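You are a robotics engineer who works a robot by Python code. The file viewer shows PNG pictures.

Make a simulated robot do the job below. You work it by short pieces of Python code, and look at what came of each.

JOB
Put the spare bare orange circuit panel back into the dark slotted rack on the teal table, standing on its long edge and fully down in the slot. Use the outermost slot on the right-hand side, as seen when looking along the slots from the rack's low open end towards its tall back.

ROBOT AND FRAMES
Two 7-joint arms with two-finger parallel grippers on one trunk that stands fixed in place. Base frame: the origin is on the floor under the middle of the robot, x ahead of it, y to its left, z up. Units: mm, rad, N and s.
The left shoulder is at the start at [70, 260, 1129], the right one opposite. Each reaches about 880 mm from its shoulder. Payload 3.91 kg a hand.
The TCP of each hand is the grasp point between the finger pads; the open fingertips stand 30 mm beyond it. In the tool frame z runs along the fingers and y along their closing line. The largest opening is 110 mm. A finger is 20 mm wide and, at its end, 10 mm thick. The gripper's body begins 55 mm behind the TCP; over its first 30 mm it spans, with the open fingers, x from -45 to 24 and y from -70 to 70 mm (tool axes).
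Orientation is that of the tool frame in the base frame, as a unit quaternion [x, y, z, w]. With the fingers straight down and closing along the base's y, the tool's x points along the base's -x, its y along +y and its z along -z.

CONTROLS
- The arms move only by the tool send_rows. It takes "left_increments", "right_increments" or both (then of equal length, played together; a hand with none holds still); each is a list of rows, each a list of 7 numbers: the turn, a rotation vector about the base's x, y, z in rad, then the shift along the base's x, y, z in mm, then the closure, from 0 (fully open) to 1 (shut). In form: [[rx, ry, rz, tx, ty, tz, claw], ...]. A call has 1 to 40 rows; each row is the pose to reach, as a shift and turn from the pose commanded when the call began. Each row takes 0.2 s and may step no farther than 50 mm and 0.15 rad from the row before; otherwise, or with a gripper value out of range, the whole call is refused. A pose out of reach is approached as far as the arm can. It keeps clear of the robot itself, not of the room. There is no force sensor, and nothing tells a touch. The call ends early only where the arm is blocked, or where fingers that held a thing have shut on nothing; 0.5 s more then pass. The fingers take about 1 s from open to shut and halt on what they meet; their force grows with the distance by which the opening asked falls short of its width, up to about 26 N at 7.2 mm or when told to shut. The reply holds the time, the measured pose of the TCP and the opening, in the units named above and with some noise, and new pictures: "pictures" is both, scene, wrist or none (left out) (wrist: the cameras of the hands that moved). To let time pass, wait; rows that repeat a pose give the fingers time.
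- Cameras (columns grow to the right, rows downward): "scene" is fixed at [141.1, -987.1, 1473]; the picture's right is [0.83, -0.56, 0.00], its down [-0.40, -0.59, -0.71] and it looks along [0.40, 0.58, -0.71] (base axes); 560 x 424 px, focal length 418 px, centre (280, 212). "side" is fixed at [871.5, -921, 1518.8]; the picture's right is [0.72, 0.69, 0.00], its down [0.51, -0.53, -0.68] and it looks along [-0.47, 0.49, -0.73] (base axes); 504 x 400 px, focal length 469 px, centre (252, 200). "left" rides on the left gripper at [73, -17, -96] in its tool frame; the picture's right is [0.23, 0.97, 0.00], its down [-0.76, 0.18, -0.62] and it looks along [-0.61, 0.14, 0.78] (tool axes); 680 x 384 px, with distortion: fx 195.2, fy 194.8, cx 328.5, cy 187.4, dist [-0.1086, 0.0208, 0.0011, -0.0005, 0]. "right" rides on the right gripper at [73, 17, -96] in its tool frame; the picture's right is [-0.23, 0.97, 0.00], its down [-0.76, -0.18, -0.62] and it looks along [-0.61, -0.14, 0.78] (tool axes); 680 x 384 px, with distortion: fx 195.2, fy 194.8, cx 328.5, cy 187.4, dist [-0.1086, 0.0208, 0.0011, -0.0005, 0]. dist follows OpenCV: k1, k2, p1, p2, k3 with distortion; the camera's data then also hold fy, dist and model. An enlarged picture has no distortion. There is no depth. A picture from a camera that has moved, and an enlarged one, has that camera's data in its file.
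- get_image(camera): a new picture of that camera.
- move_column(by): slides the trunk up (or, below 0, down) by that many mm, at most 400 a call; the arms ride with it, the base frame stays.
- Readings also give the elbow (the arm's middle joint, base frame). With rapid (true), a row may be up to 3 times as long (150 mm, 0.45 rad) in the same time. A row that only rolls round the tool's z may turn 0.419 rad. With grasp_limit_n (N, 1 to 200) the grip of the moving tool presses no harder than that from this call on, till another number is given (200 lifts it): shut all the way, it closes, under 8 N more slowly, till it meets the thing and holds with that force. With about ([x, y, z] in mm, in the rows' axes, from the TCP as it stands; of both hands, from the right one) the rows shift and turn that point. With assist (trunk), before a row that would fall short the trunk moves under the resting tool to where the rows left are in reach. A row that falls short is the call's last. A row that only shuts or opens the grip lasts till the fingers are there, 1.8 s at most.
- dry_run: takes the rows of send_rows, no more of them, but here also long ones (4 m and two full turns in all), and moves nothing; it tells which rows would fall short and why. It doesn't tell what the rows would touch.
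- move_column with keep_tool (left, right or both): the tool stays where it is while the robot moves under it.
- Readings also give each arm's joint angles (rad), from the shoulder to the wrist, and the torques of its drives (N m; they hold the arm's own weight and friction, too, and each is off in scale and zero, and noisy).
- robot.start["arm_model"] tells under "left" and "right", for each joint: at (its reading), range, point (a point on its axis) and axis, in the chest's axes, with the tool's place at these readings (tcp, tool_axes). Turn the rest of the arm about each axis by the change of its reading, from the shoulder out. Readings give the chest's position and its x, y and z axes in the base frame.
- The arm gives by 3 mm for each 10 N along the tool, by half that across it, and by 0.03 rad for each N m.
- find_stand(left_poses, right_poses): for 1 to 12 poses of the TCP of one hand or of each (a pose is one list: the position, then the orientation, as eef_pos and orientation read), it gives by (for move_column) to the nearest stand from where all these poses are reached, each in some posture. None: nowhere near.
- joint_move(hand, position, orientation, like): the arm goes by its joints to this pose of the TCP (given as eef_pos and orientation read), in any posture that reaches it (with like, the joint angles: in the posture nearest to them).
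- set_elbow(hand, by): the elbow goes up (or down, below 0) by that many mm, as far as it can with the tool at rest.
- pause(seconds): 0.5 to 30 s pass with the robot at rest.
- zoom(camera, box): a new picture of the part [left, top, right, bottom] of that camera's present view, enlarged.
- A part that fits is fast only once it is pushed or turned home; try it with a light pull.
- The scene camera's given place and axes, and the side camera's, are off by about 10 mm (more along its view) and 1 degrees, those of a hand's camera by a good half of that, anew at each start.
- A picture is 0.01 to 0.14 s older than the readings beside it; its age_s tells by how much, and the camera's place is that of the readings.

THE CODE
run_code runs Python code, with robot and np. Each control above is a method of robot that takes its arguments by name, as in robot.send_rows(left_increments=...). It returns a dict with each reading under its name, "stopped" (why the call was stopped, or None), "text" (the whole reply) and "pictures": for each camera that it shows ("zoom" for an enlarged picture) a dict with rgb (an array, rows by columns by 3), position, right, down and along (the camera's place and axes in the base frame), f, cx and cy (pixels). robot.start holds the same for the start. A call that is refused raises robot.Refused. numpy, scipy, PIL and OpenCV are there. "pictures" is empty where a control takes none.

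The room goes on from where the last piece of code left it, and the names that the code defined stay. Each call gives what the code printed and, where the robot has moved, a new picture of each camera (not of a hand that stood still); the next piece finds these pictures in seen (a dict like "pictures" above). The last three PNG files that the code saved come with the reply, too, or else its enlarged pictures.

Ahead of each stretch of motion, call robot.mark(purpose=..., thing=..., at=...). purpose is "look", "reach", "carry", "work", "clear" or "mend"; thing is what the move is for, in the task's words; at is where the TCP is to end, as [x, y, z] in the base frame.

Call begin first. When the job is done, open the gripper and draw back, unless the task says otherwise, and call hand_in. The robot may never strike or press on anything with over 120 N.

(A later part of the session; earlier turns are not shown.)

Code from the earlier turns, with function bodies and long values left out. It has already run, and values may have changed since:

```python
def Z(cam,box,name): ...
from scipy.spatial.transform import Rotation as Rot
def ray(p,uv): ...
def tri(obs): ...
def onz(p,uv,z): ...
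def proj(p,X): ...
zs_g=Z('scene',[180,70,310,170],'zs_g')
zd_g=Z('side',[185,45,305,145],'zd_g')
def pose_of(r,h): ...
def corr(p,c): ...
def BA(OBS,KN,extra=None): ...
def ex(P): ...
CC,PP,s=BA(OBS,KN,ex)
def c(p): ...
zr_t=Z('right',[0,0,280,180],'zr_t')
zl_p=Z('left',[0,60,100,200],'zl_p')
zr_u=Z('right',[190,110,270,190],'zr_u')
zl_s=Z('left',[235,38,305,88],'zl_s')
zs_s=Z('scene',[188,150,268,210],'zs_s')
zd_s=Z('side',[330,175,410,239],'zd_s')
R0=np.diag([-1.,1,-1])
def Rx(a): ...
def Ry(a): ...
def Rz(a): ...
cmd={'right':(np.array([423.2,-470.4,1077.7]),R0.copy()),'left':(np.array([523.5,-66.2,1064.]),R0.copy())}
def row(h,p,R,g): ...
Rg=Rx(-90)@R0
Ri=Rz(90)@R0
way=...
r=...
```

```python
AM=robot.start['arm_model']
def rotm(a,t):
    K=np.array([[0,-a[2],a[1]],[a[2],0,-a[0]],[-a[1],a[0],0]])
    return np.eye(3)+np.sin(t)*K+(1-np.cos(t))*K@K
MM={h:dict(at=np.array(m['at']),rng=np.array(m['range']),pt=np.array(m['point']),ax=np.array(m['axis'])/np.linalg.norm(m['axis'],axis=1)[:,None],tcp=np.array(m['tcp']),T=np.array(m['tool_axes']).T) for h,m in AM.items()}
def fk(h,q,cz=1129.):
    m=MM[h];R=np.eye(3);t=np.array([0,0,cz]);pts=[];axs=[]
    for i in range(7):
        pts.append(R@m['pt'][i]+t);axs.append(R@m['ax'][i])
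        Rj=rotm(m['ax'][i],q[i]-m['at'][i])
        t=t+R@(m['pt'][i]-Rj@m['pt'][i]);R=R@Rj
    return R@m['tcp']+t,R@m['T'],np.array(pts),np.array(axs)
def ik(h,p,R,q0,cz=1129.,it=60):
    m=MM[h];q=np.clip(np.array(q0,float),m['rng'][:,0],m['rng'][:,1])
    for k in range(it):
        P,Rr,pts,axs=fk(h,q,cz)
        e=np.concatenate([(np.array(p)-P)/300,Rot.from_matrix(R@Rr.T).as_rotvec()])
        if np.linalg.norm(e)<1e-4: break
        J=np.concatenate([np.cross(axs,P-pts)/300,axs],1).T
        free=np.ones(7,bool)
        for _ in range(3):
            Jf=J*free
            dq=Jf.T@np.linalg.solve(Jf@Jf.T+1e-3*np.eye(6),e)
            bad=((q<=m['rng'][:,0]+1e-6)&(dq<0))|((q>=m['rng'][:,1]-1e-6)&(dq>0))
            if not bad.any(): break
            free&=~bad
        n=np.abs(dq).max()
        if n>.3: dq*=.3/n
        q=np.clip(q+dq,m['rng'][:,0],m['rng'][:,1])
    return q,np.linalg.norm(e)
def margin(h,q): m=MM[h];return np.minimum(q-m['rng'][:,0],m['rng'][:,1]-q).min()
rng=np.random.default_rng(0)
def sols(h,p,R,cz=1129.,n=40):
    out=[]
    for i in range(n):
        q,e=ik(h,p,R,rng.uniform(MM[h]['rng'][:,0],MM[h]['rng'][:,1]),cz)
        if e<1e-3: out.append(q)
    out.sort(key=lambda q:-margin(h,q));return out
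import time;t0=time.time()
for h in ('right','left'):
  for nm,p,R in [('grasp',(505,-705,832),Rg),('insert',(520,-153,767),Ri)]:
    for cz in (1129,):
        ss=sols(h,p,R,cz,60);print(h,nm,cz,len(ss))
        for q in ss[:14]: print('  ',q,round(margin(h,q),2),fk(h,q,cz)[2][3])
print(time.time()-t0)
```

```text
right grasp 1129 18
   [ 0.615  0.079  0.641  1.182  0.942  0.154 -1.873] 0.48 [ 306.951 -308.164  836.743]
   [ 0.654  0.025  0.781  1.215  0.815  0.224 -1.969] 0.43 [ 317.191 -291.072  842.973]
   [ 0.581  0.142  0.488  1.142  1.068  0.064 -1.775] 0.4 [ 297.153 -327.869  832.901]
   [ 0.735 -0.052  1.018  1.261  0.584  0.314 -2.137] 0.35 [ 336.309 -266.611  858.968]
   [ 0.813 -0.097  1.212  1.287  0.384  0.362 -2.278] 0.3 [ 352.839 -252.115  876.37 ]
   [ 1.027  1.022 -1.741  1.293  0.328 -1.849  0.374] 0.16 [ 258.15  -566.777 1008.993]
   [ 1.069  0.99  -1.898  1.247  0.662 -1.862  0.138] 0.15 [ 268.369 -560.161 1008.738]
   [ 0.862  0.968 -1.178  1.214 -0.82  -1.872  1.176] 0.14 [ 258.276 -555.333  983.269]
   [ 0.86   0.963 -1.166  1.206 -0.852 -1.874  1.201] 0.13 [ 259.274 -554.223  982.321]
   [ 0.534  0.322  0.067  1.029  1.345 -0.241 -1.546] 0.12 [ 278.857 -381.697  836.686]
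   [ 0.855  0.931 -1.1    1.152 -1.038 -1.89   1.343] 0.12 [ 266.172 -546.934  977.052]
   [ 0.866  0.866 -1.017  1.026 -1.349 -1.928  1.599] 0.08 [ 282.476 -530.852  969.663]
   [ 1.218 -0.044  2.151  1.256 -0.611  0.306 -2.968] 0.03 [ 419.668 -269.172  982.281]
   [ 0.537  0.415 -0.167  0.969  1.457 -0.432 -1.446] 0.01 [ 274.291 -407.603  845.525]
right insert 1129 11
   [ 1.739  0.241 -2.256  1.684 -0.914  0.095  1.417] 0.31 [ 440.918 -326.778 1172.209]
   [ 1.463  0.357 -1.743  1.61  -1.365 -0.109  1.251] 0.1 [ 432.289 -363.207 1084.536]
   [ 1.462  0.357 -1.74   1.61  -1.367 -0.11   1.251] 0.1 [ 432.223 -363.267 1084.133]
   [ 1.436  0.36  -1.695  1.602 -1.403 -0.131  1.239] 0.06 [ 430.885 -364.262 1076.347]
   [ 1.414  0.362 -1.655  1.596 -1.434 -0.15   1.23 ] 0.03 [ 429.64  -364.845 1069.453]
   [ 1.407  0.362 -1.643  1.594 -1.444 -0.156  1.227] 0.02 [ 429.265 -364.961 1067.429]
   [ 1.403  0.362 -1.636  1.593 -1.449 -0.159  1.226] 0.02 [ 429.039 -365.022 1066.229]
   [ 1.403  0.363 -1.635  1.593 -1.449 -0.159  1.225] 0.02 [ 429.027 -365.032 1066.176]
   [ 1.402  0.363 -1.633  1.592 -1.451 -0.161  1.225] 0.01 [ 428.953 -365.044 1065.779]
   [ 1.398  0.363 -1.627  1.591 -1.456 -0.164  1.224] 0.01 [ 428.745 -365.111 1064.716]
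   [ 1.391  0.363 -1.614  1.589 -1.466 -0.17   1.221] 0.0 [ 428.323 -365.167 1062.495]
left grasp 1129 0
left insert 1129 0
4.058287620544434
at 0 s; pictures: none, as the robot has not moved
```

```python
def ik_opt(h,p,R,q0,cz=1129.,it=40):
    m=MM[h];q,e=ik(h,p,R,q0,cz)
    if e>1e-3: return q,e
    for k in range(it):
        P,Rr,pts,axs=fk(h,q,cz)
        J=np.concatenate([np.cross(axs,P-pts)/300,axs],1).T
        n=np.linalg.svd(J)[2][-1]
        def cost(q): return (np.exp(-5*(q-m['rng'][:,0]))+np.exp(-5*(m['rng'][:,1]-q))).sum()
        best=None
        for sgn in (1,-1):
            if cost(q+sgn*.06*n)<cost(q): best=q+sgn*.06*n
        if best is None: break
        q2,e2=ik(h,p,R,best,cz)
        if e2>1e-3: break
        q,e=q2,e2
    return q,e
def fams(h,p,R,cz,n=24):
    out=[]
    for i in range(n):
        q0=MM[h]['at'] if i==0 else rng.uniform(MM[h]['rng'][:,0],MM[h]['rng'][:,1])
        q,e=ik_opt(h,p,R,q0,cz)
        if e<1e-3 and all(np.abs(q-o).max()>.3 for o in out): out.append(q)
    out.sort(key=lambda q:-margin(h,q));return out
t0=time.time()
for cz in (850,950,1050,1129,1230,1330):
    for nm,p,R in [('grasp',(505,-705,832),Rg),('grasp25',(500,-705,832),Rz(25)@Rg),('insert',(520,-153,767),Ri),('above',(520,-153,920),Ri)]:
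        print(cz,nm)
        for q in fams('right',p,R,cz): print('    ',q,round(margin('right',q),2),fk('right',q,cz)[2][3])
print(time.time()-t0)
```

```text
850 grasp
     [ 0.989  0.098  0.558  1.617  1.018 -0.122 -2.599] 0.4 [ 397.547 -313.12   666.26 ]
     [ 1.945 -0.052  2.297  1.655 -0.725 -0.011  2.823] 0.18 [ 430.089 -263.482  969.431]
     [ 1.476  1.274 -1.491  1.693 -0.057 -1.99   0.07 ] 0.02 [ 209.719 -612.603  839.374]
850 grasp25
     [ 0.746  0.283  0.464  1.902  0.928 -0.783 -2.473] 0.53 [ 334.17  -378.923  605.173]
     [ 1.346  1.492 -1.303  1.933 -0.356 -1.574  0.31 ] 0.43 [ 129.858 -634.692  844.834]
     [-0.776  1.716  0.504  1.926  0.543 -1.578 -0.247] 0.38 [ 137.847 -632.133  880.68 ]
     [ 2.058  0.021  2.309  1.921 -0.64  -0.697  2.833] 0.17 [ 413.398 -290.806 1008.367]
     [-0.725  2.495 -0.036  1.855 -1.376 -0.985  2.377] 0.07 [ 292.86  -488.831 1055.039]
850 insert
     [ 2.315  0.268 -2.171  1.75  -1.079  0.638  1.423] 0.39 [ 355.051 -335.171 1088.919]
850 above
     [ 2.597  0.114 -2.336  1.451 -1.174  1.073  1.143] 0.23 [ 284.112 -280.607 1162.69 ]
950 grasp
     [ 0.814  0.057  0.628  1.563  0.943 -0.053 -2.378] 0.46 [ 360.957 -299.721  709.919]
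     [ 1.27   1.235 -1.513  1.636 -0.048 -1.971  0.29 ] 0.04 [ 217.225 -606.942  906.332]
     [ 1.751 -0.001  2.401  1.58  -0.83  -0.005  2.968] 0.03 [ 446.054 -280.654  995.496]
950 grasp25
     [ 0.469  0.286  0.451  1.848  0.805 -0.659 -2.102] 0.66 [ 257.079 -379.686  642.492]
     [ 1.694  1.38  -1.917  1.845 -0.835 -1.614  1.059] 0.39 [ 170.898 -625.788  952.057]
     [-0.888  1.84   0.3    1.877  0.26  -1.597  0.367] 0.26 [ 173.335 -622.238  996.159]
     [-1.08   2.556 -0.04   1.77  -1.466 -0.995  2.746] 0.0 [ 361.925 -469.957 1071.356]
950 insert
     [ 2.095  0.294 -2.142  1.807 -1.063  0.395  1.47 ] 0.4 [ 398.174 -344.473 1120.64 ]
950 above
     [ 2.415  0.239 -2.191  1.675 -1.114  0.771  1.356] 0.35 [ 331.368 -324.939 1217.348]
1050 grasp
     [ 0.68   0.049  0.658  1.403  0.913  0.053 -2.119] 0.45 [ 326.042 -297.503  772.666]
     [ 1.098  1.143 -1.555  1.491 -0.019 -1.918  0.476] 0.09 [ 234.842 -591.285  966.273]
     [ 1.557  0.088  2.564  1.388 -0.987  0.013  3.002] 0.0 [ 444.746 -309.991 1019.088]
1050 grasp25
     [ 0.28   0.295  0.391  1.698  0.766 -0.478 -1.792] 0.7 [ 196.546 -381.234  713.563]
     [ 1.542  1.221 -2.089  1.681 -0.911 -1.638  1.453] 0.37 [ 224.275 -606.072 1030.299]
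1050 insert
     [ 1.857  0.297 -2.126  1.765 -1.062  0.182  1.438] 0.4 [ 428.835 -345.283 1138.788]
1050 above
     [ 2.223  0.279 -2.17   1.791 -1.05   0.526  1.46 ] 0.4 [ 374.984 -339.477 1261.282]
1129 grasp
     [ 0.638  0.045  0.727  1.202  0.866  0.198 -1.931] 0.45 [ 313.07  -297.574  840.235]
     [ 0.959  1.032 -1.532  1.306 -0.074 -1.845  0.65 ] 0.16 [ 251.047 -568.784 1003.343]
1129 grasp25
     [ 0.213  0.281  0.36   1.514  0.744 -0.302 -1.601] 0.68 [ 174.463 -375.311  783.024]
     [ 1.381  1.078 -2.18   1.5   -0.836 -1.61   1.617] 0.39 [ 264.2   -581.183 1073.72 ]
     [ 1.277  1.034 -2.52   1.411  1.263 -1.595 -0.056] 0.05 [ 262.448 -575.845 1044.579]
1129 insert
     [ 1.676  0.283 -2.131  1.668 -1.033  0.051  1.37 ] 0.43 [ 440.096 -340.144 1151.476]
1129 above
     [ 2.034  0.297 -2.137  1.805 -1.063  0.336  1.468] 0.4 [ 407.715 -345.329 1279.368]
1230 grasp
     [ 0.698  0.064  1.018  0.825  0.665  0.557 -1.836] 0.47 [ 323.855 -310.585  952.736]
     [ 0.897  0.761 -1.519  0.805 -0.718 -1.628  1.355] 0.38 [ 301.554 -498.378 1047.126]
     [ 0.767  0.767 -1.626  0.815  0.692 -1.633  0.151] 0.37 [ 272.497 -500.014 1017.218]
     [ 0.988  0.169  2.491  0.631 -1.014  0.393  2.955] 0.05 [ 365.013 -342.036 1006.156]
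1230 grasp25
     [ 0.225  0.26   0.339  1.167  0.729 -0.034 -1.382] 0.66 [ 179.563 -367.157  882.983]
     [ 0.835  0.935 -2.041  1.093  0.991 -1.423  0.153] 0.48 [ 243.301 -547.9   1053.968]
1230 insert
     [ 1.402  0.271 -2.04   1.444 -1.041 -0.099  1.186] 0.42 [ 434.084 -334.275 1153.808]
     [ 0.364 -0.03  -0.35   1.541  0.294 -1.907 -1.51 ] 0.1 [ 231.425 -237.739  887.424]
1230 above
     [ 1.786  0.298 -2.111  1.736 -1.07   0.128  1.414] 0.4 [ 434.114 -345.529 1293.376]
1330 grasp
1330 grasp25
     [ 0.643  0.695 -1.883  0.61   0.505 -1.238  0.657] 0.57 [ 247.665 -479.631 1076.844]
     [ 0.433  0.169  0.884  0.678  0.295  0.529 -1.656] 0.57 [ 242.425 -347.258 1003.586]
1330 insert
     [ 1.149  0.21  -1.943  1.107 -0.981 -0.175  0.924] 0.48 [ 408.161 -310.274 1165.709]
     [ 0.378 -0.042 -0.122  1.183 -0.704 -1.561 -0.737] 0.36 [ 237.972 -240.07   990.445]
     [ 0.324 -0.073 -0.209  1.256 -0.064 -1.588 -1.285] 0.33 [ 218.703 -225.897  982.663]
1330 above
     [ 1.539  0.284 -2.079  1.572 -1.054 -0.032  1.288] 0.41 [ 439.864 -339.775 1303.084]
12.345186948776245
at 0 s; pictures: none, as the robot has not moved
```

```python
from scipy.spatial.transform import Slerp
def interp(way,n=6):
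    out=[]
    for (p0,Ra),(p1,Rb) in zip(way[:-1],way[1:]):
        sl=Slerp([0,1],Rot.from_matrix([Ra,Rb]))
        for t in np.linspace(0,1,n+1)[1:]: out.append((np.array(p0)*(1-t)+np.array(p1)*t,sl(t).as_matrix()))
    return out
for cz in (1129,1170,1210):
    print('cz',cz)
    pre=((505,-590,920),Rx(-70)@R0)
    q,e=ik_opt('right',*pre,[0.95,0.9,-1.55,1.1,-0.4,-1.5,1.1],cz);print('pre',q,e,margin('right',q))
    qa=MM['right']['at']
    for t in np.linspace(0,1,9):
        P,R,pts,_=fk('right',qa*(1-t)+q*t,cz);print('   jm',P,R[:,2],R[:,0],pts[3],pts[5])
    way=[pre,((505,-645,833),Rg),((505,-708,833),Rg),((505,-700,900),Rg),((510,-450,1020),Rz(45)@Rx(-40)@R0),((520,-153,920),Ri),((520,-153,767),Ri)]
    for p,R in interp(way,3):
        q,e=ik_opt('right',p,R,q,cz,it=3);print('  ',p,q,round(e,4),round(margin('right',q),2),fk('right',q,cz)[2][3])
print(robot.find_stand(right_poses=[list(map(float,p))+list(map(float,Rot.from_matrix(R).as_quat())) for p,R in way])['text'])
```

```text
05. -700.  900.] [ 1.065  1.126 -1.528  1.48  -0.053 -1.925  0.516] 0.0 0.08 [ 237.287 -588.099 1037.917]
   [ 506.667 -616.667  940.   ] [ 0.806  1.188 -1.04   1.9    0.094 -1.941  0.04 ] 0.0 0.07 [ 200.514 -600.909 1025.61 ]
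   [ 508.333 -533.333  980.   ] [ 0.467  0.862 -0.221  2.127  0.    -2.007 -0.52 ] 0.0335 0.0 [ 210.104 -542.583  918.22 ]
   [ 510. -450. 1020.] [ 0.479  0.368  0.216  2.201 -0.175 -2.007 -0.969] 0.2409 0.0 [ 258.516 -402.061  832.077]
   [ 513.333 -351.     986.667] [ 0.396  0.179  0.129  2.198 -0.175 -2.007 -1.104] 0.3786 0.0 [ 241.606 -331.197  798.281]
   [ 516.667 -252.     953.333] [ 0.308  0.017  0.009  2.125 -0.175 -2.007 -1.196] 0.5028 0.0 [ 214.067 -266.482  778.124]
   [ 520. -153.  920.] [ 0.291 -0.14  -0.108  1.954 -0.175 -2.007 -1.275] 0.5695 0.0 [ 206.803 -203.893  779.623]
   [ 520. -153.  869.] [ 0.303 -0.139 -0.114  1.89  -0.175 -2.007 -1.268] 0.4352 0.0 [ 211.108 -204.098  781.308]
   [ 520. -153.  818.] [ 0.321 -0.136 -0.118  1.818 -0.175 -2.007 -1.262] 0.3005 0.0 [ 217.221 -204.985  783.713]
   [ 520. -153.  767.] [ 0.34  -0.133 -0.123  1.737 -0.175 -2.007 -1.256] 0.1676 0.0 [ 223.838 -205.905  786.466]
cz 1170
pre [ 0.678  1.04  -0.925  1.718  0.072 -2.007  0.238] 0.0960572740451602 0.0
   jm [ 423.3 -469.9 1118.6] [ 0. -0. -1.] [-1.     0.001 -0.   ] [ 180.7 -522.7 1420.7] [ 423.3 -469.9 1308.6]
   jm [ 463.798 -542.356 1103.624] [ 0.327 -0.06  -0.943] [-0.936 -0.16  -0.314] [ 140.907 -566.247 1382.819] [ 401.768 -530.911 1282.848]
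   jm [ 495.004 -609.255 1090.45 ] [ 0.579 -0.174 -0.797] [-0.803 -0.291 -0.52 ] [ 111.071 -600.421 1332.844] [ 385.025 -576.285 1241.835]
   jm [ 513.948 -666.499 1073.723] [ 0.717 -0.335 -0.611] [-0.696 -0.391 -0.602] [  94.217 -624.094 1274.495] [ 377.699 -602.927 1189.89 ]
   jm [ 521.218 -707.819 1048.896] [ 0.73  -0.521 -0.442] [-0.674 -0.445 -0.59 ] [  92.124 -636.522 1212.254] [ 382.472 -608.932 1132.985]
   jm [ 520.253 -726.447 1014.967] [ 0.635 -0.698 -0.33 ] [-0.74  -0.428 -0.518] [ 105.152 -637.378 1150.93 ] [ 399.627 -593.765 1077.774]
   jm [ 515.279 -717.329  975.501] [ 0.465 -0.837 -0.289] [-0.852 -0.334 -0.402] [ 132.226 -626.761 1095.192] [ 427.021 -558.323 1030.524]
   jm [ 509.149 -678.937  937.503] [ 0.256 -0.916 -0.308] [-0.954 -0.187 -0.236] [ 170.962 -605.177 1049.131] [ 460.5   -504.874  996.116]
   jm [ 502.177 -613.927  908.811] [ 0.04  -0.932 -0.36 ] [-0.999 -0.037 -0.014] [ 217.925 -573.51  1015.887] [ 494.671 -436.864  977.312]
   [ 505.    -608.333  891.   ] [ 0.854  1.038 -1.296  1.614  0.165 -2.007  0.327] 0.0476 0.0 [ 239.678 -570.568 1033.347]
   [ 505.    -626.667  862.   ] [ 0.877  0.983 -1.398  1.487  0.01  -2.007  0.539] 0.0001 0.0 [ 254.018 -557.732 1023.707]
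   [ 505. -645.  833.] [ 0.903  0.926 -1.547  1.314 -0.037 -1.959  0.683] 0.0 0.05 [ 268.306 -543.558 1014.53 ]
   [ 505. -666.  833.] [ 0.897  0.941 -1.525  1.273 -0.082 -1.903  0.715] 0.0 0.1 [ 264.322 -547.402 1016.564]
   [ 505. -687.  833.] [ 0.901  0.954 -1.531  1.227 -0.084 -1.844  0.718] 0.0 0.16 [ 261.984 -550.53  1019.535]
   [ 505. -708.  833.] [ 0.903  0.962 -1.522  1.173 -0.131 -1.783  0.756] 0.0 0.22 [ 260.577 -552.548 1021.669]
   [ 505.    -705.333  855.333] [ 0.931  1.002 -1.523  1.253 -0.102 -1.822  0.698] 0.0 0.18 [ 255.051 -562.041 1034.211]
   [ 505.    -702.667  877.667] [ 0.964  1.039 -1.53   1.325 -0.073 -1.857  0.641] 0.0 0.15 [ 250.227 -570.162 1046.572]
   [ 505. -700.  900.] [ 1.003  1.071 -1.541  1.389 -0.046 -1.888  0.585] 0.0 0.12 [ 245.995 -577.14  1058.784]
   [ 506.667 -616.667  940.   ] [ 0.756  1.159 -1.062  1.845  0.019 -1.9    0.179] 0.0 0.11 [ 201.745 -595.784 1052.397]
   [ 508.333 -533.333  980.   ] [ 0.515  1.004 -0.547  2.106  0.277 -1.981 -0.472] 0.0 0.03 [ 199.709 -570.31   994.482]
   [ 510. -450. 1020.] [ 0.409  0.559 -0.029  2.203  0.168 -2.007 -0.969] 0.1651 0.0 [ 225.995 -459.936  887.894]
   [ 513.333 -351.     986.667] [ 0.355  0.371 -0.117  2.187  0.168 -2.007 -1.125] 0.2964 0.0 [ 221.717 -393.596  849.021]
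   [ 516.667 -252.     953.333] [ 0.305  0.189 -0.219  2.097  0.168 -2.007 -1.259] 0.4127 0.0 [ 210.818 -324.258  823.671]
   [ 520. -153.  920.] [ 0.323 -0.007 -0.303  1.907  0.168 -2.007 -1.398] 0.4655 0.0 [ 218.04  -247.885  820.928]
   [ 520. -153.  869.] [ 0.34  -0.02  -0.304  1.834  0.168 -2.007 -1.406] 0.3283 0.0 [ 223.976 -243.195  823.703]
   [ 520. -153.  818.] [ 0.358 -0.03  -0.304  1.755  0.168 -2.007 -1.414] 0.1942 0.0 [ 229.878 -239.089  826.614]
   [ 520. -153.  767.] [ 0.375 -0.041 -0.303  1.668  0.168 -2.007 -1.422] 0.0627 0.0 [ 235.551 -235.101  829.582]
cz 1210
pre [ 0.716  1.001 -1.067  1.653  0.14  -2.007  0.28 ] 0.04855214947110176 0.0
   jm [ 423.3 -469.9 1158.6] [ 0. -0. -1.] [-1.     0.001 -0.   ] [ 180.7 -522.7 1460.7] [ 423.3 -469.9 1348.6]
   jm [ 463.187 -547.276 1140.983] [ 0.327 -0.059 -0.943] [-0.938 -0.141 -0.317] [ 139.628 -567.622 1421.251] [ 401.075 -536.18  1320.201]
   jm [ 492.543 -618.87  1122.605] [ 0.574 -0.177 -0.799] [-0.811 -0.255 -0.527] [ 109.279 -602.46  1368.959] [ 383.441 -585.298 1274.492]
   jm [ 509.374 -678.941 1098.153] [ 0.703 -0.345 -0.622] [-0.711 -0.344 -0.613] [  92.95  -625.973 1308.001] [ 375.806 -613.451 1216.35 ]
   jm [ 515.418 -719.88  1064.364] [ 0.706 -0.534 -0.465] [-0.694 -0.393 -0.603] [  92.485 -637.384 1243.402] [ 381.268 -618.397 1152.708]
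   jm [ 514.822 -734.572 1022.477] [ 0.604 -0.71  -0.362] [-0.76  -0.377 -0.529] [ 108.088 -636.414 1180.502] [ 400.04  -599.709 1091.302]
   jm [ 511.681 -718.923  978.32 ] [ 0.433 -0.843 -0.321] [-0.867 -0.291 -0.405] [ 138.324 -623.29  1124.399] [ 429.475 -558.838 1039.271]
   jm [ 507.996 -673.33   940.067] [ 0.228 -0.918 -0.325] [-0.96  -0.157 -0.23 ] [ 180.313 -598.711 1079.427] [ 464.69  -498.975 1001.913]
   jm [ 503.067 -602.533  915.019] [ 0.018 -0.936 -0.352] [-1.    -0.017 -0.007] [ 230.072 -563.792 1048.748] [ 499.646 -424.707  981.849]
   [ 505.    -608.333  891.   ] [ 0.771  0.962 -1.21   1.535  0.005 -2.002  0.484] 0.0 0.01 [ 244.985 -553.697 1045.59 ]
   [ 505.    -626.667  862.   ] [ 0.829  0.924 -1.405  1.378 -0.01  -1.951  0.615] 0.0 0.06 [ 259.378 -543.361 1043.433]
   [ 505. -645.  833.] [ 0.847  0.851 -1.531  1.175 -0.081 -1.895  0.771] 0.0 0.11 [ 274.842 -524.006 1030.46 ]
   [ 505. -666.  833.] [ 0.847  0.863 -1.519  1.129 -0.128 -1.838  0.808] 0.0 0.17 [ 272.739 -527.281 1032.933]
   [ 505. -687.  833.] [ 0.851  0.867 -1.487  1.068 -0.267 -1.777  0.917] 0.0 0.23 [ 273.213 -528.366 1035.13 ]
   [ 505. -708.  833.] [ 0.871  0.863 -1.488  0.991 -0.401 -1.708  1.035] 0.0 0.3 [ 277.633 -527.102 1038.421]
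   [ 505.    -705.333  855.333] [ 0.879  0.919 -1.479  1.105 -0.294 -1.763  0.907] 0.0 0.24 [ 267.222 -542.003 1050.379]
   [ 505.    -702.667  877.667] [ 0.902  0.967 -1.498  1.201 -0.177 -1.806  0.781] 0.0 0.2 [ 259.66  -553.867 1063.105]
   [ 505. -700.  900.] [ 0.942  1.009 -1.541  1.281 -0.058 -1.844  0.659] 0.0 0.16 [ 254.721 -563.431 1076.884]
   [ 506.667 -616.667  940.   ] [ 0.757  1.131 -1.153  1.779 -0.001 -1.858  0.289] 0.0 0.15 [ 207.151 -590.165 1083.06 ]
   [ 508.333 -533.333  980.   ] [ 0.455  1.003 -0.585  2.068  0.239 -1.903 -0.359] 0.0 0.1 [ 188.813 -569.58  1025.693]
   [ 510. -450. 1020.] [ 0.391  0.437  0.081  2.193 -0.061 -2.007 -0.882] 0.0816 0.0 [ 228.687 -422.253  906.054]
   [ 513.333 -351.     986.667] [ 0.33   0.243  0.022  2.164 -0.075 -2.007 -1.054] 0.2015 0.0 [ 218.109 -351.716  873.029]
   [ 516.667 -252.     953.333] [ 0.303  0.076 -0.08   2.051 -0.075 -2.007 -1.184] 0.2992 0.0 [ 211.868 -286.302  859.159]
   [ 520. -153.  920.] [ 0.345 -0.096 -0.169  1.833 -0.075 -2.007 -1.302] 0.3421 0.0 [ 225.684 -218.404  866.561]
   [ 520. -153.  869.] [ 0.351 -0.098 -0.174  1.763 -0.075 -2.007 -1.3  ] 0.2158 0.0 [ 227.743 -217.377  867.629]
   [ 520. -153.  818.] [ 0.359 -0.101 -0.178  1.686 -0.075 -2.007 -1.299] 0.0894 0.0 [ 230.503 -216.207  869.063]
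   [ 520. -153.  767.] [ 0.361 -0.069 -0.251  1.594  0.068 -1.961 -1.375] 0.0 0.05 [ 231.049 -226.264  868.182]
by: -300.0
at 0 s; pictures: scene, side
```

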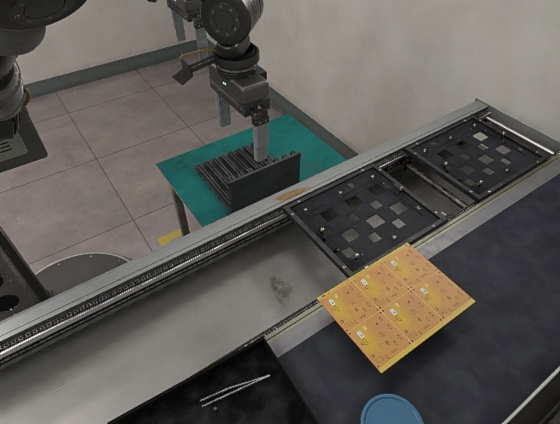

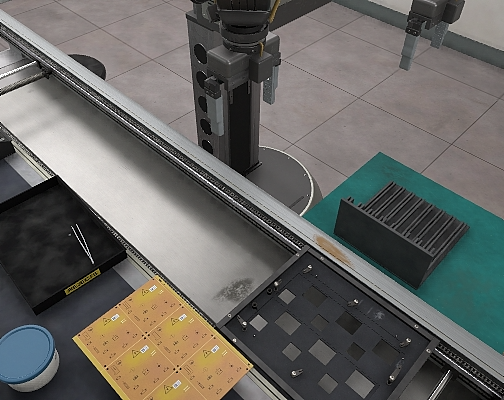

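```python
def evalpath(way,q,cz,n=6,verbose=False):
    ms=[]
    for p,R in interp(way,n):
        q,e=ik_opt('right',p,R,q,cz,it=2);ms.append(margin('right',q) if e<1e-3 else -e)
        if verbose: print('  ',p,q,round(e,4),round(margin('right',q),2),fk('right',q,cz)[2][3])
    return np.array(ms).reshape(-1,n).min(1),q
for cz in (1129,1190):
  for yaw in (20,25,30,35):
    G=Rz(yaw)@Rg; I=Rz(90)@Rx(90)@G
    g=np.array([535,-703,833.]);d=G[:,2]
    pre=(g-70*d+[0,0,50],G)
    q,e=ik_opt('right',*pre,[1.2,1.0,-1.9,1.4,-0.6,-1.5,1.3],cz)
    way=[pre,(g-55*d,G),(g,G),(g+[0,0,60],G),((545,-620,990),Rz(20)@Rx(40)@G),((540,-420,1010),Rz(60)@Rx(80)@G),((520,-125,930),I),((520,-125,770),I)]
    ms,q2=evalpath(way,q,cz)
    print(cz,yaw,q,round(margin('right',q),2),ms,q2)
```

```text
1129 20 [ 1.23   1.16  -1.818  1.743 -0.323 -1.862  0.878] 0.14 [ 0.156  0.244  0.367  0.259 -0.541 -0.589 -0.424] [ 0.356 -0.259 -0.018  1.736  0.241 -2.007 -1.674]
1129 25 [ 1.277  1.187 -1.859  1.782 -0.55  -1.817  1.096] 0.19 [0.2   0.286 0.361 0.273 0.225 0.392 0.588] [ 1.483  0.54  -1.863  1.707 -0.847  0.06   1.146]
1129 30 [ 1.382  1.193 -1.99   1.807 -0.768 -1.776  1.341] 0.23 [ 0.24   0.092  0.086 -0.009  0.317  0.423  0.624] [ 1.45   0.586 -1.845  1.707 -0.779  0.094  1.1  ]
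1129 35 [ 1.495  1.17  -2.152  1.816 -1.015 -1.747  1.644] 0.26 [ 0.267 -0.056 -0.057 -0.091  0.375  0.47   0.653] [ 1.375  0.632 -1.757  1.697 -0.764  0.122  1.032]
1190 20 [ 1.137  1.066 -1.858  1.596 -0.343 -1.829  1.026] 0.18 [0.191 0.299 0.406 0.106 0.032 0.138 0.566] [ 1.386  0.463 -1.891  1.587 -0.857 -0.013  1.088]
1190 25 [ 1.195  1.083 -1.932  1.632 -0.56  -1.794  1.255] 0.21 [0.227 0.332 0.331 0.295 0.361 0.443 0.589] [ 1.348  0.512 -1.854  1.589 -0.801  0.019  1.031]
1190 30 [ 1.278  1.079 -2.056  1.653 -0.771 -1.763  1.508] 0.24 [ 0.254  0.12   0.093 -0.009  0.432  0.489  0.629] [ 1.297  0.556 -1.8    1.583 -0.76   0.057  0.969]
1190 35 [ 1.357  1.05  -2.199  1.656 -0.999 -1.743  1.802] 0.26 [ 0.218 -0.037 -0.052 -0.099  0.49   0.546  0.672] [ 1.247  0.594 -1.749  1.572 -0.717  0.104  0.912]
at 0 s; pictures: none, as the robot has not moved
```

```python
G=Rz(25)@Rg; I=Rz(90)@Rx(90)@G
g=np.array([535,-703,833.]);d=G[:,2]
HP=np.array([[x,y,z] for x in(-10,10) for y in(-65,65) for z in (30,)]+[[x,y,z] for x in(-23,23) for y in(-72,72) for z in (-55,-75)]+[[x,y,z] for x in(60,100) for y in(-5,40) for z in (-85,-130)],float)
for cz in (1129,1179):
  for pre in [(g-85*d+[0,0,75],G)]:
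    q,e=ik_opt('right',*pre,[1.2,1.0,-1.9,1.4,-0.6,-1.5,1.3],cz);print(cz,pre[0],q,e,margin('right',q))
    qa=MM['right']['at']
    for t in np.linspace(0,1,11):
        P,R,pts,_=fk('right',qa*(1-t)+q*t,cz);W=HP@R.T+P
        print('   jm',P,R[:,2],'elbow',pts[3],'low',W[W[:,2].argmin()])
# left hand options
for p,yaw in [((540,150,1064),25),((520,180,1064),35),((560,160,1000),30),((500,200,1064),45)]:
    q=MM['left']['at']
    for pp,R in interp([cmd['left'],(p,Rz(yaw)@R0)],8): q,e=ik_opt('left',pp,R,q,1129,it=1)
    print(p,yaw,q,e,robot.dry_run(left_increments=[row('left',p,Rz(yaw)@R0,0)])['text'])
```

```text
1129 [ 499.077 -625.964  908.   ] [ 1.302  1.227 -1.841  1.881 -0.46  -1.865  0.959] 6.95625058065728e-07 0.14251084305154116
   jm [ 423.3 -469.9 1077.6] [ 0. -0. -1.] elbow [ 180.7 -522.7 1379.7] low [ 413.351 -404.899 1047.585]
   jm [ 425.897 -551.154 1064.064] [ 0.196 -0.099 -0.976] elbow [ 135.133 -555.571 1358.157] low [ 422.939 -489.475 1026.488]
   jm [ 420.654 -621.159 1040.945] [ 0.338 -0.212 -0.917] elbow [  98.068 -583.656 1325.397] low [ 424.398 -564.326  996.436]
   jm [ 413.337 -675.176 1008.238] [ 0.426 -0.331 -0.842] elbow [  72.316 -606.33  1284.411] low [ 422.603 -624.595  957.438]
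   jm [ 409.301 -710.569  969.296] [ 0.471 -0.445 -0.762] elbow [  59.686 -623.176 1238.923] low [ 422.222 -667.465  912.727]
   jm [ 412.081 -727.044  929.777] [ 0.486 -0.551 -0.679] elbow [  60.808 -634.008 1193.026] low [ 426.492 -692.564  867.903]
   jm [ 422.757 -726.449  896.132] [ 0.483 -0.648 -0.589] elbow [  75.096 -638.869 1150.784] low [ 436.632 -701.868  829.587]
   jm [ 440.089 -712.166  874.147] [ 0.473 -0.735 -0.486] elbow [ 100.84  -638.012 1115.857] low [ 451.917 -699.068  804.05 ]
   jm [ 461.158 -688.25   867.905] [ 0.461 -0.812 -0.358] elbow [ 135.423 -631.864 1091.197] low [ 470.178 -688.492  796.186]
   jm [ 482.162 -658.539  879.307] [ 0.447 -0.873 -0.197] elbow [ 175.598 -620.975 1078.847] low [ 488.331 -673.88   808.939]
   jm [ 499.077 -625.964  908.   ] [ 0.423 -0.906  0.   ] elbow [ 217.798 -605.961 1079.844] low [ 446.536 -567.711  836.   ]
1179 [ 499.077 -625.964  908.   ] [ 1.229  1.149 -1.889  1.772 -0.488 -1.856  1.105] 7.473250682285239e-07 0.15115136981808242
   jm [ 423.3 -469.9 1127.6] [ 0. -0. -1.] elbow [ 180.7 -522.7 1429.7] low [ 413.351 -404.899 1097.585]
   jm [ 425.259 -554.935 1109.802] [ 0.188 -0.095 -0.978] elbow [ 136.459 -557.481 1405.283] low [ 423.852 -492.845 1072.819]
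   jm [ 417.774 -628.413 1080.532] [ 0.317 -0.209 -0.925] elbow [ 100.911 -586.801 1369.667] low [ 424.042 -570.86  1037.249]
   jm [ 407.23  -684.728 1040.086] [ 0.389 -0.329 -0.861] elbow [  76.883 -609.948 1325.919] low [ 419.306 -633.105  990.951]
   jm [ 399.751 -720.822  992.555] [ 0.417 -0.445 -0.793] elbow [  66.173 -626.462 1277.84 ] low [ 415.094 -676.25   937.756]
   jm [ 399.634 -736.528  944.573] [ 0.418 -0.553 -0.721] elbow [  69.377 -636.16  1229.596] low [ 415.526 -700.053  884.224]
   jm [ 408.627 -734.232  903.549] [ 0.408 -0.652 -0.639] elbow [  85.857 -639.131 1185.298] low [ 422.72  -707.171  838.02 ]
   jm [ 426.063 -717.969  876.025] [ 0.4   -0.743 -0.536] elbow [ 113.853 -635.711 1148.625] low [ 436.875 -702.193  806.317]
   jm [ 449.469 -692.206  866.578] [ 0.402 -0.823 -0.401] elbow [ 150.71  -626.435 1122.521] low [ 456.72  -690.101  794.689]
   jm [ 475.232 -660.727  877.355] [ 0.414 -0.883 -0.223] elbow [ 193.172 -611.971 1108.999] low [ 479.85  -674.667  806.578]
   jm [ 499.077 -625.964  908.   ] [ 0.423 -0.906 -0.   ] elbow [ 237.692 -593.052 1109.063] low [ 454.988 -585.837  836.   ]
(540, 150, 1064) 25 [ 2.39   0.182 -2.326  1.657 -0.937  0.753 -2.869] 5.422907465912751e-07 every row is in reach
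(520, 180, 1064) 35 [ 2.393  0.293 -2.261  1.76  -1.029  0.692 -2.72 ] 1.9514619558785792e-05 every row is in reach
(560, 160, 1000) 30 [ 2.24   0.206 -2.316  1.631 -0.95   0.618 -2.817] 1.5934378195127047e-05 every row is in reach
(500, 200, 1064) 45 [ 2.386  0.385 -2.187  1.85  -1.115  0.645 -2.548] 5.598000576507531e-07 every row is in reach
at 0 s; pictures: scene, side
```

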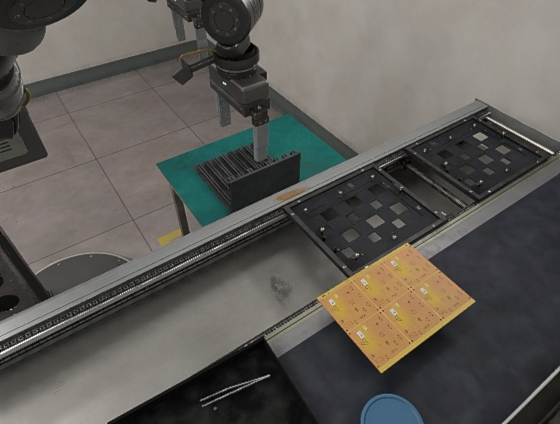

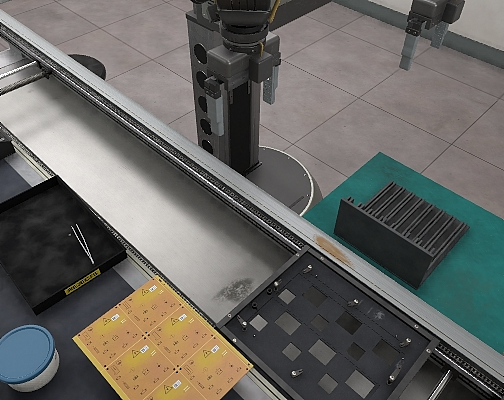

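```python
qa=MM['right']['at']
for pitch,p in [(20,(500,-635,970)),(35,(500,-620,970)),(35,(490,-620,990)),(50,(490,-590,980)),(50,(480,-590,1000)),(65,(470,-560,1010)),(80,(450,-520,1040))]:
  for yaw in (25,):
    R=Rz(yaw)@Rx(pitch)@Rg
    q,e=ik_opt('right',p,R,[1.4,1.1,-1.9,1.8,-0.6,-1.5,1.3],1129)
    Ps=[];lows=[]
    for t in np.linspace(0,1,21):
        P,Rr,pts,_=fk('right',qa*(1-t)+q*t,1129);W=HP@Rr.T+P;Ps.append(P);lows.append(W[W[:,2].argmin()])
    Ps=np.array(Ps);lows=np.array(lows)
    print(pitch,p,q,round(e,4),round(margin('right',q),2),'len',np.linalg.norm(np.diff(Ps,axis=0),axis=1).sum().round(),'ymin',Ps[:,1].min().round(),'zmin',Ps[:,2].min().round(),'low',lows[lows[:,2].argmin()])
    ms,q2=evalpath([(p,R),(g-70*d+[0,0,50],G),(g-55*d,G),(g,G)],q,1129);print('     ',ms,q2)
```

```text
20 (500, -635, 970) [ 0.325  1.183 -0.338  2.012  0.01  -1.725 -0.128] 0.0 0.28 len 334.0 ymin -657.0 zmin 970.0 low [ 493.455 -644.628  898.66 ]
      [0.19  0.2   0.286] [ 1.402  1.012 -2.211  1.404 -0.713 -1.542  1.5  ]
35 (500, -620, 970) [ 0.35   0.843  0.051  1.999  0.011 -1.87  -0.6  ] 0.0 0.14 len 421.0 ymin -667.0 zmin 970.0 low [ 485.566 -612.709  899.548]
      [0.184 0.199 0.285] [ 1.402  1.011 -2.21   1.403 -0.721 -1.541  1.507]
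35 (490, -620, 990) [ 0.366  0.84   0.091  2.037  0.019 -1.92  -0.659] 0.0 0.09 len 429.0 ymin -666.0 zmin 990.0 low [ 475.566 -612.709  919.548]
      [0.179 0.195 0.286] [ 1.402  1.013 -2.211  1.405 -0.71  -1.542  1.497]
50 (490, -590, 980) [ 0.463  0.556  0.345  1.987 -0.213 -2.007 -0.772] 0.1033 0.0 len 489.0 ymin -685.0 zmin 958.0 low [ 474.807 -580.958  891.976]
      [0.019 0.19  0.286] [ 1.403  1.014 -2.212  1.406 -0.702 -1.542  1.49 ]
50 (480, -590, 1000) [ 0.435  0.583  0.35   2.022 -0.138 -2.007 -0.836] 0.1514 0.0 len 497.0 ymin -683.0 zmin 965.0 low [ 464.618 -587.253  898.468]
      [-0.018  0.189  0.286] [ 1.402  1.013 -2.211  1.405 -0.712 -1.542  1.499]
65 (470, -560, 1010) [ 0.526  0.408  0.507  1.956 -0.272 -2.007 -0.885] 0.3572 0.0 len 549.0 ymin -700.0 zmin 942.0 low [ 482.039 -564.926  878.831]
      [-0.19   0.185  0.285] [ 1.402  1.011 -2.21   1.403 -0.723 -1.541  1.509]
80 (450, -520, 1040) [ 0.306  0.38   0.367  2.056  0.181 -2.007 -1.069] 0.6921 0.0 len 588.0 ymin -669.0 zmin 864.0 low [ 452.366 -499.165  806.4  ]
      [-0.453  0.178  0.285] [ 1.402  1.011 -2.21   1.403 -0.721 -1.541  1.507]
at 0 s; pictures: none, as the robot has not moved
```

```python
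def evalplain(way,q,cz,n=10):
    ms=[];qs=[]
    for p,R in interp(way,n):
        q,e=ik('right',p,R,q,cz);ms.append(margin('right',q) if e<1e-3 else -e);qs.append(q)
    return np.array(ms).reshape(-1,n).min(1),np.array(qs)[n-1::n]
for pitch,p in [(20,(500,-635,970)),(10,(503,-635,950)),(0,(503,-635,930)),(0,(503,-635,950))]:
    R=Rz(25)@Rx(pitch)@Rg
    for q0 in ([0.325,1.183,-0.338,2.012,0.01,-1.725,-0.128],[0.6,1.3,-0.8,2.0,-0.3,-1.725,0.4]):
        q,e=ik('right',p,R,q0,1129)
        Ps=[];lows=[]
        for t in np.linspace(0,1,21):
            P,Rr,pts,_=fk('right',qa*(1-t)+q*t,1129);W=HP@Rr.T+P;Ps.append(P);lows.append(W[W[:,2].argmin()])
        Ps=np.array(Ps);lows=np.array(lows)
        print(pitch,p,q,round(e,4),round(margin('right',q),2),'len',np.linalg.norm(np.diff(Ps,axis=0),axis=1).sum().round(),'ymin',Ps[:,1].min().round(),'zmin',Ps[:,2].min().round(),'low',lows[lows[:,2].argmin()],'elbow',pts[3])
        way=[(p,R),(g-65*d+[0,0,40],G),(g-55*d,G),(g,G),(g+[0,0,60],G),((555,-620,990),Rz(30)@Rx(35)@G),((550,-420,1010),Rz(70)@Rx(75)@G),((520,-125,930),I),((520,-125,770),I)]
        ms,qs=evalplain(way,q,1129);print('     plain',ms,qs[2],qs[-1])
        ms,q2=evalpath(way,q,1129);print('     opt  ',ms,q2)
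```

```text
20 (500, -635, 970) [ 0.325  1.183 -0.338  2.012  0.01  -1.725 -0.128] 0.0 0.28 len 334.0 ymin -657.0 zmin 970.0 low [ 493.456 -644.627  898.659] elbow [ 146.274 -606.253  993.915]
     plain [0.177 0.181 0.251 0.37  0.    0.117 0.251 0.336] [ 1.398  0.969 -2.203  1.36  -0.947 -1.519  1.726] [ 1.678  0.456 -2.229  1.735 -0.536  0.136  1.276]
     opt   [0.208 0.215 0.285 0.363 0.073 0.344 0.414 0.58 ] [ 1.493  0.538 -1.881  1.708 -0.833  0.065  1.152]
20 (500, -635, 970) [ 0.355  1.21  -0.412  2.012  0.103 -1.725 -0.168] 0.0 0.28 len 339.0 ymin -658.0 zmin 970.0 low [ 511.581 -636.175  898.659] elbow [ 146.975 -609.416 1002.739]
     plain [0.181 0.186 0.255 0.371 0.    0.117 0.251 0.336] [ 1.398  0.977 -2.202  1.368 -0.912 -1.524  1.69 ] [ 1.678  0.456 -2.229  1.735 -0.536  0.136  1.276]
     opt   [0.207 0.215 0.285 0.364 0.075 0.344 0.414 0.58 ] [ 1.493  0.538 -1.881  1.708 -0.833  0.065  1.152]
10 (503, -635, 950) [ 0.7    1.295 -0.892  1.967 -0.437 -1.739  0.547] 0.0 0.27 len 333.0 ymin -692.0 zmin 950.0 low [ 501.653 -655.776  880.776] elbow [ 166.089 -617.361 1045.196]
     plain [0.171 0.175 0.246 0.348 0.    0.117 0.251 0.336] [ 1.398  0.959 -2.207  1.35  -0.991 -1.513  1.772] [ 1.678  0.456 -2.229  1.735 -0.536  0.136  1.276]
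     opt   [0.208 0.215 0.285 0.363 0.074 0.344 0.414 0.58 ] [ 1.493  0.538 -1.881  1.708 -0.833  0.065  1.152]
10 (503, -635, 950) [ 0.704  1.296 -0.898  1.967 -0.432 -1.738  0.544] 0.0 0.27 len 333.0 ymin -692.0 zmin 950.0 low [ 519.776 -647.314  880.787] elbow [ 166.108 -617.464 1045.657]
     plain [0.171 0.175 0.247 0.352 0.    0.117 0.251 0.336] [ 1.398  0.96  -2.207  1.351 -0.987 -1.513  1.768] [ 1.678  0.456 -2.229  1.735 -0.536  0.136  1.276]
     opt   [0.208 0.215 0.286 0.363 0.075 0.344 0.414 0.58 ] [ 1.493  0.538 -1.881  1.708 -0.833  0.065  1.152]
0 (503, -635, 930) [ 0.944  1.23  -1.234  1.867 -0.883 -1.869  1.095] 0.0 0.14 len 467.0 ymin -736.0 zmin 908.0 low [ 464.132 -712.138  836.359] elbow [ 200.703 -606.629 1047.066]
     plain [0.139 0.166 0.239 0.286 0.    0.117 0.251 0.336] [ 1.4    0.945 -2.215  1.338 -1.043 -1.503  1.829] [ 1.678  0.456 -2.229  1.735 -0.536  0.136  1.276]
     opt   [0.148 0.215 0.285 0.364 0.073 0.344 0.414 0.58 ] [ 1.493  0.538 -1.881  1.708 -0.833  0.065  1.152]
0 (503, -635, 930) [ 0.958  1.232 -1.255  1.868 -0.867 -1.868  1.089] 0.0001 0.14 len 468.0 ymin -735.0 zmin 908.0 low [ 464.404 -711.759  835.828] elbow [ 200.89  -606.966 1048.807]
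     plain [0.141 0.169 0.241 0.305 0.    0.117 0.251 0.336] [ 1.399  0.95  -2.212  1.341 -1.028 -1.506  1.812] [ 1.678  0.456 -2.229  1.735 -0.536  0.136  1.276]
     opt   [0.149 0.216 0.286 0.361 0.075 0.344 0.414 0.58 ] [ 1.493  0.538 -1.881  1.708 -0.833  0.065  1.152]
0 (503, -635, 950) [ 0.926  1.252 -1.162  1.905 -0.856 -1.864  1.013] 0.0 0.14 len 436.0 ymin -729.0 zmin 930.0 low [ 471.636 -709.66   858.191] elbow [ 193.742 -610.164 1051.377]
     plain [0.143 0.164 0.236 0.271 0.    0.117 0.251 0.336] [ 1.4    0.942 -2.218  1.334 -1.055 -1.5    1.843] [ 1.678  0.456 -2.229  1.735 -0.536  0.136  1.276]
     opt   [0.15  0.216 0.286 0.361 0.075 0.344 0.414 0.58 ] [ 1.493  0.538 -1.881  1.708 -0.833  0.065  1.152]
0 (503, -635, 950) [ 0.949  1.256 -1.196  1.906 -0.832 -1.862  1.003] 0.0 0.15 len 438.0 ymin -729.0 zmin 929.0 low [ 471.95  -709.227  857.451] elbow [ 193.938 -610.693 1054.12 ]
     plain [0.146 0.168 0.24  0.299 0.    0.117 0.251 0.336] [ 1.399  0.948 -2.213  1.34  -1.032 -1.505  1.817] [ 1.678  0.456 -2.229  1.735 -0.536  0.136  1.276]
     opt   [0.153 0.216 0.286 0.362 0.075 0.344 0.414 0.58 ] [ 1.493  0.538 -1.881  1.708 -0.833  0.065  1.152]
at 0 s; pictures: none, as the robot has not moved
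```

```python
robot.mark(purpose='reach',thing='spare bare orange circuit panel',at=[535,-703,833])
R1=Rz(25)@Rx(20)@Rg;p1=np.array([500,-635,970.])
r=robot.joint_move(hand='right',position=p1.tolist(),orientation=Rot.from_matrix(R1).as_quat().tolist(),like=[0.325,1.183,-0.338,2.012,0.01,-1.725,-0.128])
print(r['text'])
cmd['right']=(p1,R1);r1=r
```

```text
clock: 3.5
left_eef_pos: [523.6, -66.4, 1063.3]
left_orientation: [0.001, 1.0, 0.0, 0.0]
left_gripper_width: 110.1
left_joint angles: [2.358, -0.291, -2.262, 1.3, -0.799, 0.955, -3.004]
left_joint torques: [20.0, 8.59, 1.72, -6.15, 0.01, -0.24, -0.2]
left_elbow: [336.1, 128.1, 1366.7]
right_eef_pos: [499.5, -635.0, 969.5]
right_orientation: [-0.178, 0.799, -0.561, 0.122]
right_gripper_width: 109.9
right_joint angles: [0.325, 1.18, -0.332, 2.014, -0.009, -1.731, -0.119]
right_joint torques: [12.2, 17.67, 7.79, 1.65, 0.75, 0.1, -0.07]
right_elbow: [148.0, -603.7, 994.7]
trunk travel left (down, up): [-639.0, 301.0]
chest position: [-0.0, -0.4, 1129.3]
chest axes: [[1.0, 0.0, -0.0001], [0.0, 1.0, 0.0003], [0.0001, -0.0003, 1.0]]
at 4 s; pictures: scene, right, side
```

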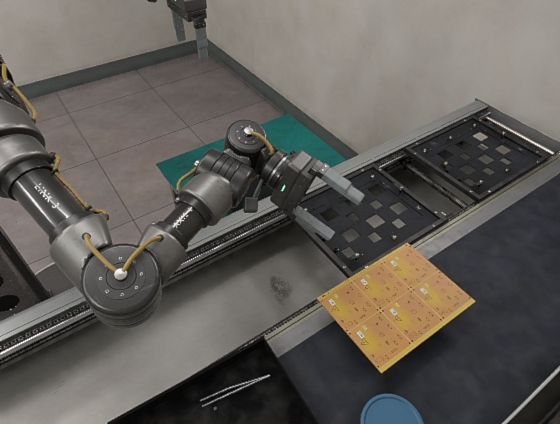

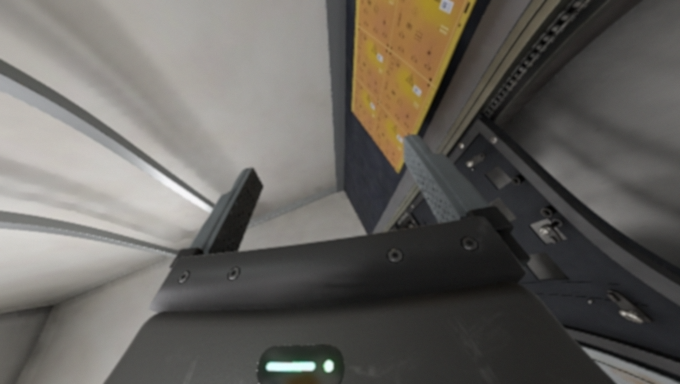

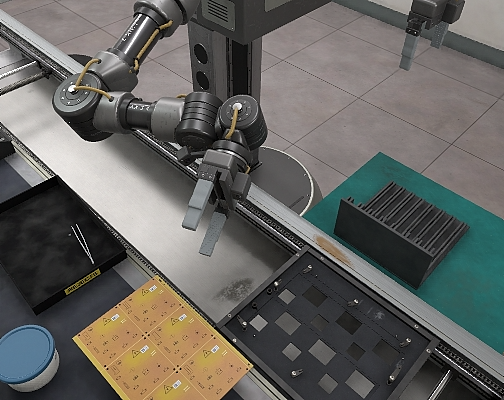

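```python
S1=dict(seen)
z1_p=Z('right',[330,0,500,185],'z1_p');z1_p['cam']='right'
z1_c=Z('right',[440,90,680,340],'z1_c');z1_c['cam']='right'
z1_d=Z('side',[165,150,295,265],'z1_d');z1_d['cam']='side'
Cc=PP['B']+PP['D']-PP['A']
print(proj(c(z1_p),np.array([PP['B'],Cc])))
print(proj(c(z1_c),np.array([PP[k] for k in('P3','P4','C6','C7','C1')])))
def spline_rows(h,way,gs,vmax=32,wmax=0.10,ease=True):
    # way: list of (p,R) beginning with the present command; smooth path, even pace
    from scipy.interpolate import PchipInterpolator
    from scipy.spatial.transform import RotationSpline
    P=np.array([w[0] for w in way],float);Rs=Rot.from_matrix([w[1] for w in way])
    seg=[max(np.linalg.norm(P[i+1]-P[i])/vmax,(Rs[i+1]*Rs[i].inv()).magnitude()/wmax,1e-3) for i in range(len(P)-1)]
    T=np.concatenate([[0],np.cumsum(seg)])
    ps=PchipInterpolator(T,P);rv=PchipInterpolator(T,(Rs*Rs[0].inv()).as_rotvec())
    n=int(np.ceil(T[-1]))+(2 if ease else 0)
    v=np.ones(n)
    if ease and n>=4: v[0]=v[-1]=.35;v[1]=v[-2]=.75
    ts=np.cumsum(v)/v.sum()*T[-1];ts[-1]=T[-1]
    return [row(h,ps(t),(Rot.from_rotvec(rv(t))*Rs[0]).as_matrix(),np.interp(t,T,gs)) for t in ts]
p2=g-58*d+[0,0,4]
rows=spline_rows('right',[cmd['right'],(g-64*d+[0,0,50],G),(p2,G)],[0,.64,.64],vmax=24)
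print(np.array(rows),p2)
print(robot.dry_run(right_increments=rows+[row('right',g,G,.64),row('right',g+[0,0,60],G,.64)])['text'])
```

```text
z1_p {'position': array([ 393.6, -578.8,  987.1]), 'right': array([ 0.066,  0.395, -0.916]), 'down': array([0.472, 0.797, 0.377]), 'along': array([ 0.879, -0.457, -0.134]), 'f': 345.4, 'cx': 161.1, 'cy': 389.1, 'age_s': 0.036, 'rgb': (385, 680, 3)}
z1_c {'position': array([ 393.6, -578.8,  987.1]), 'right': array([ 0.066,  0.395, -0.916]), 'down': array([0.472, 0.797, 0.377]), 'along': array([ 0.879, -0.457, -0.134]), 'f': 257.6, 'cx': 5.0, 'cy': 150.8, 'age_s': 0.036, 'rgb': (385, 680, 3)}
z1_d {'position': array([ 871.5, -921. , 1518.8]), 'right': array([0.721, 0.693, 0.   ]), 'down': array([ 0.507, -0.527, -0.682]), 'along': array([-0.472,  0.491, -0.732]), 'f': 1631.2, 'cx': 328.5, 'cy': 173.9, 'age_s': 0.104, 'rgb': (400, 504, 3)}
[[289.324 362.338]
 [205.7   247.532]]
[[248.452  79.539]
 [194.041  90.519]
 [206.64  115.453]
 [336.874 215.494]
 [470.416 345.145]]
[[  -0.044   -0.021   -0.       0.848   -0.846   -7.492    0.055]
 [  -0.133   -0.062   -0.       2.565   -2.671  -23.555    0.173]
 [  -0.23    -0.107    0.       4.635   -5.126  -44.985    0.331]
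 [  -0.294   -0.137    0.       6.452   -7.603  -66.429    0.489]
 [  -0.316   -0.148   -0.       8.012  -10.1    -87.885    0.64 ]
 [  -0.316   -0.148   -0.       9.325  -12.624 -109.359    0.64 ]
 [  -0.316   -0.148   -0.      10.151  -14.537 -125.476    0.64 ]
 [  -0.316   -0.148   -0.      10.488  -15.434 -133.       0.64 ]] [ 510.488 -650.434  837.   ]
every row is in reach
at 4 s; pictures: scene, side, z1_p.png, z1_c.png, z1_d.png
```

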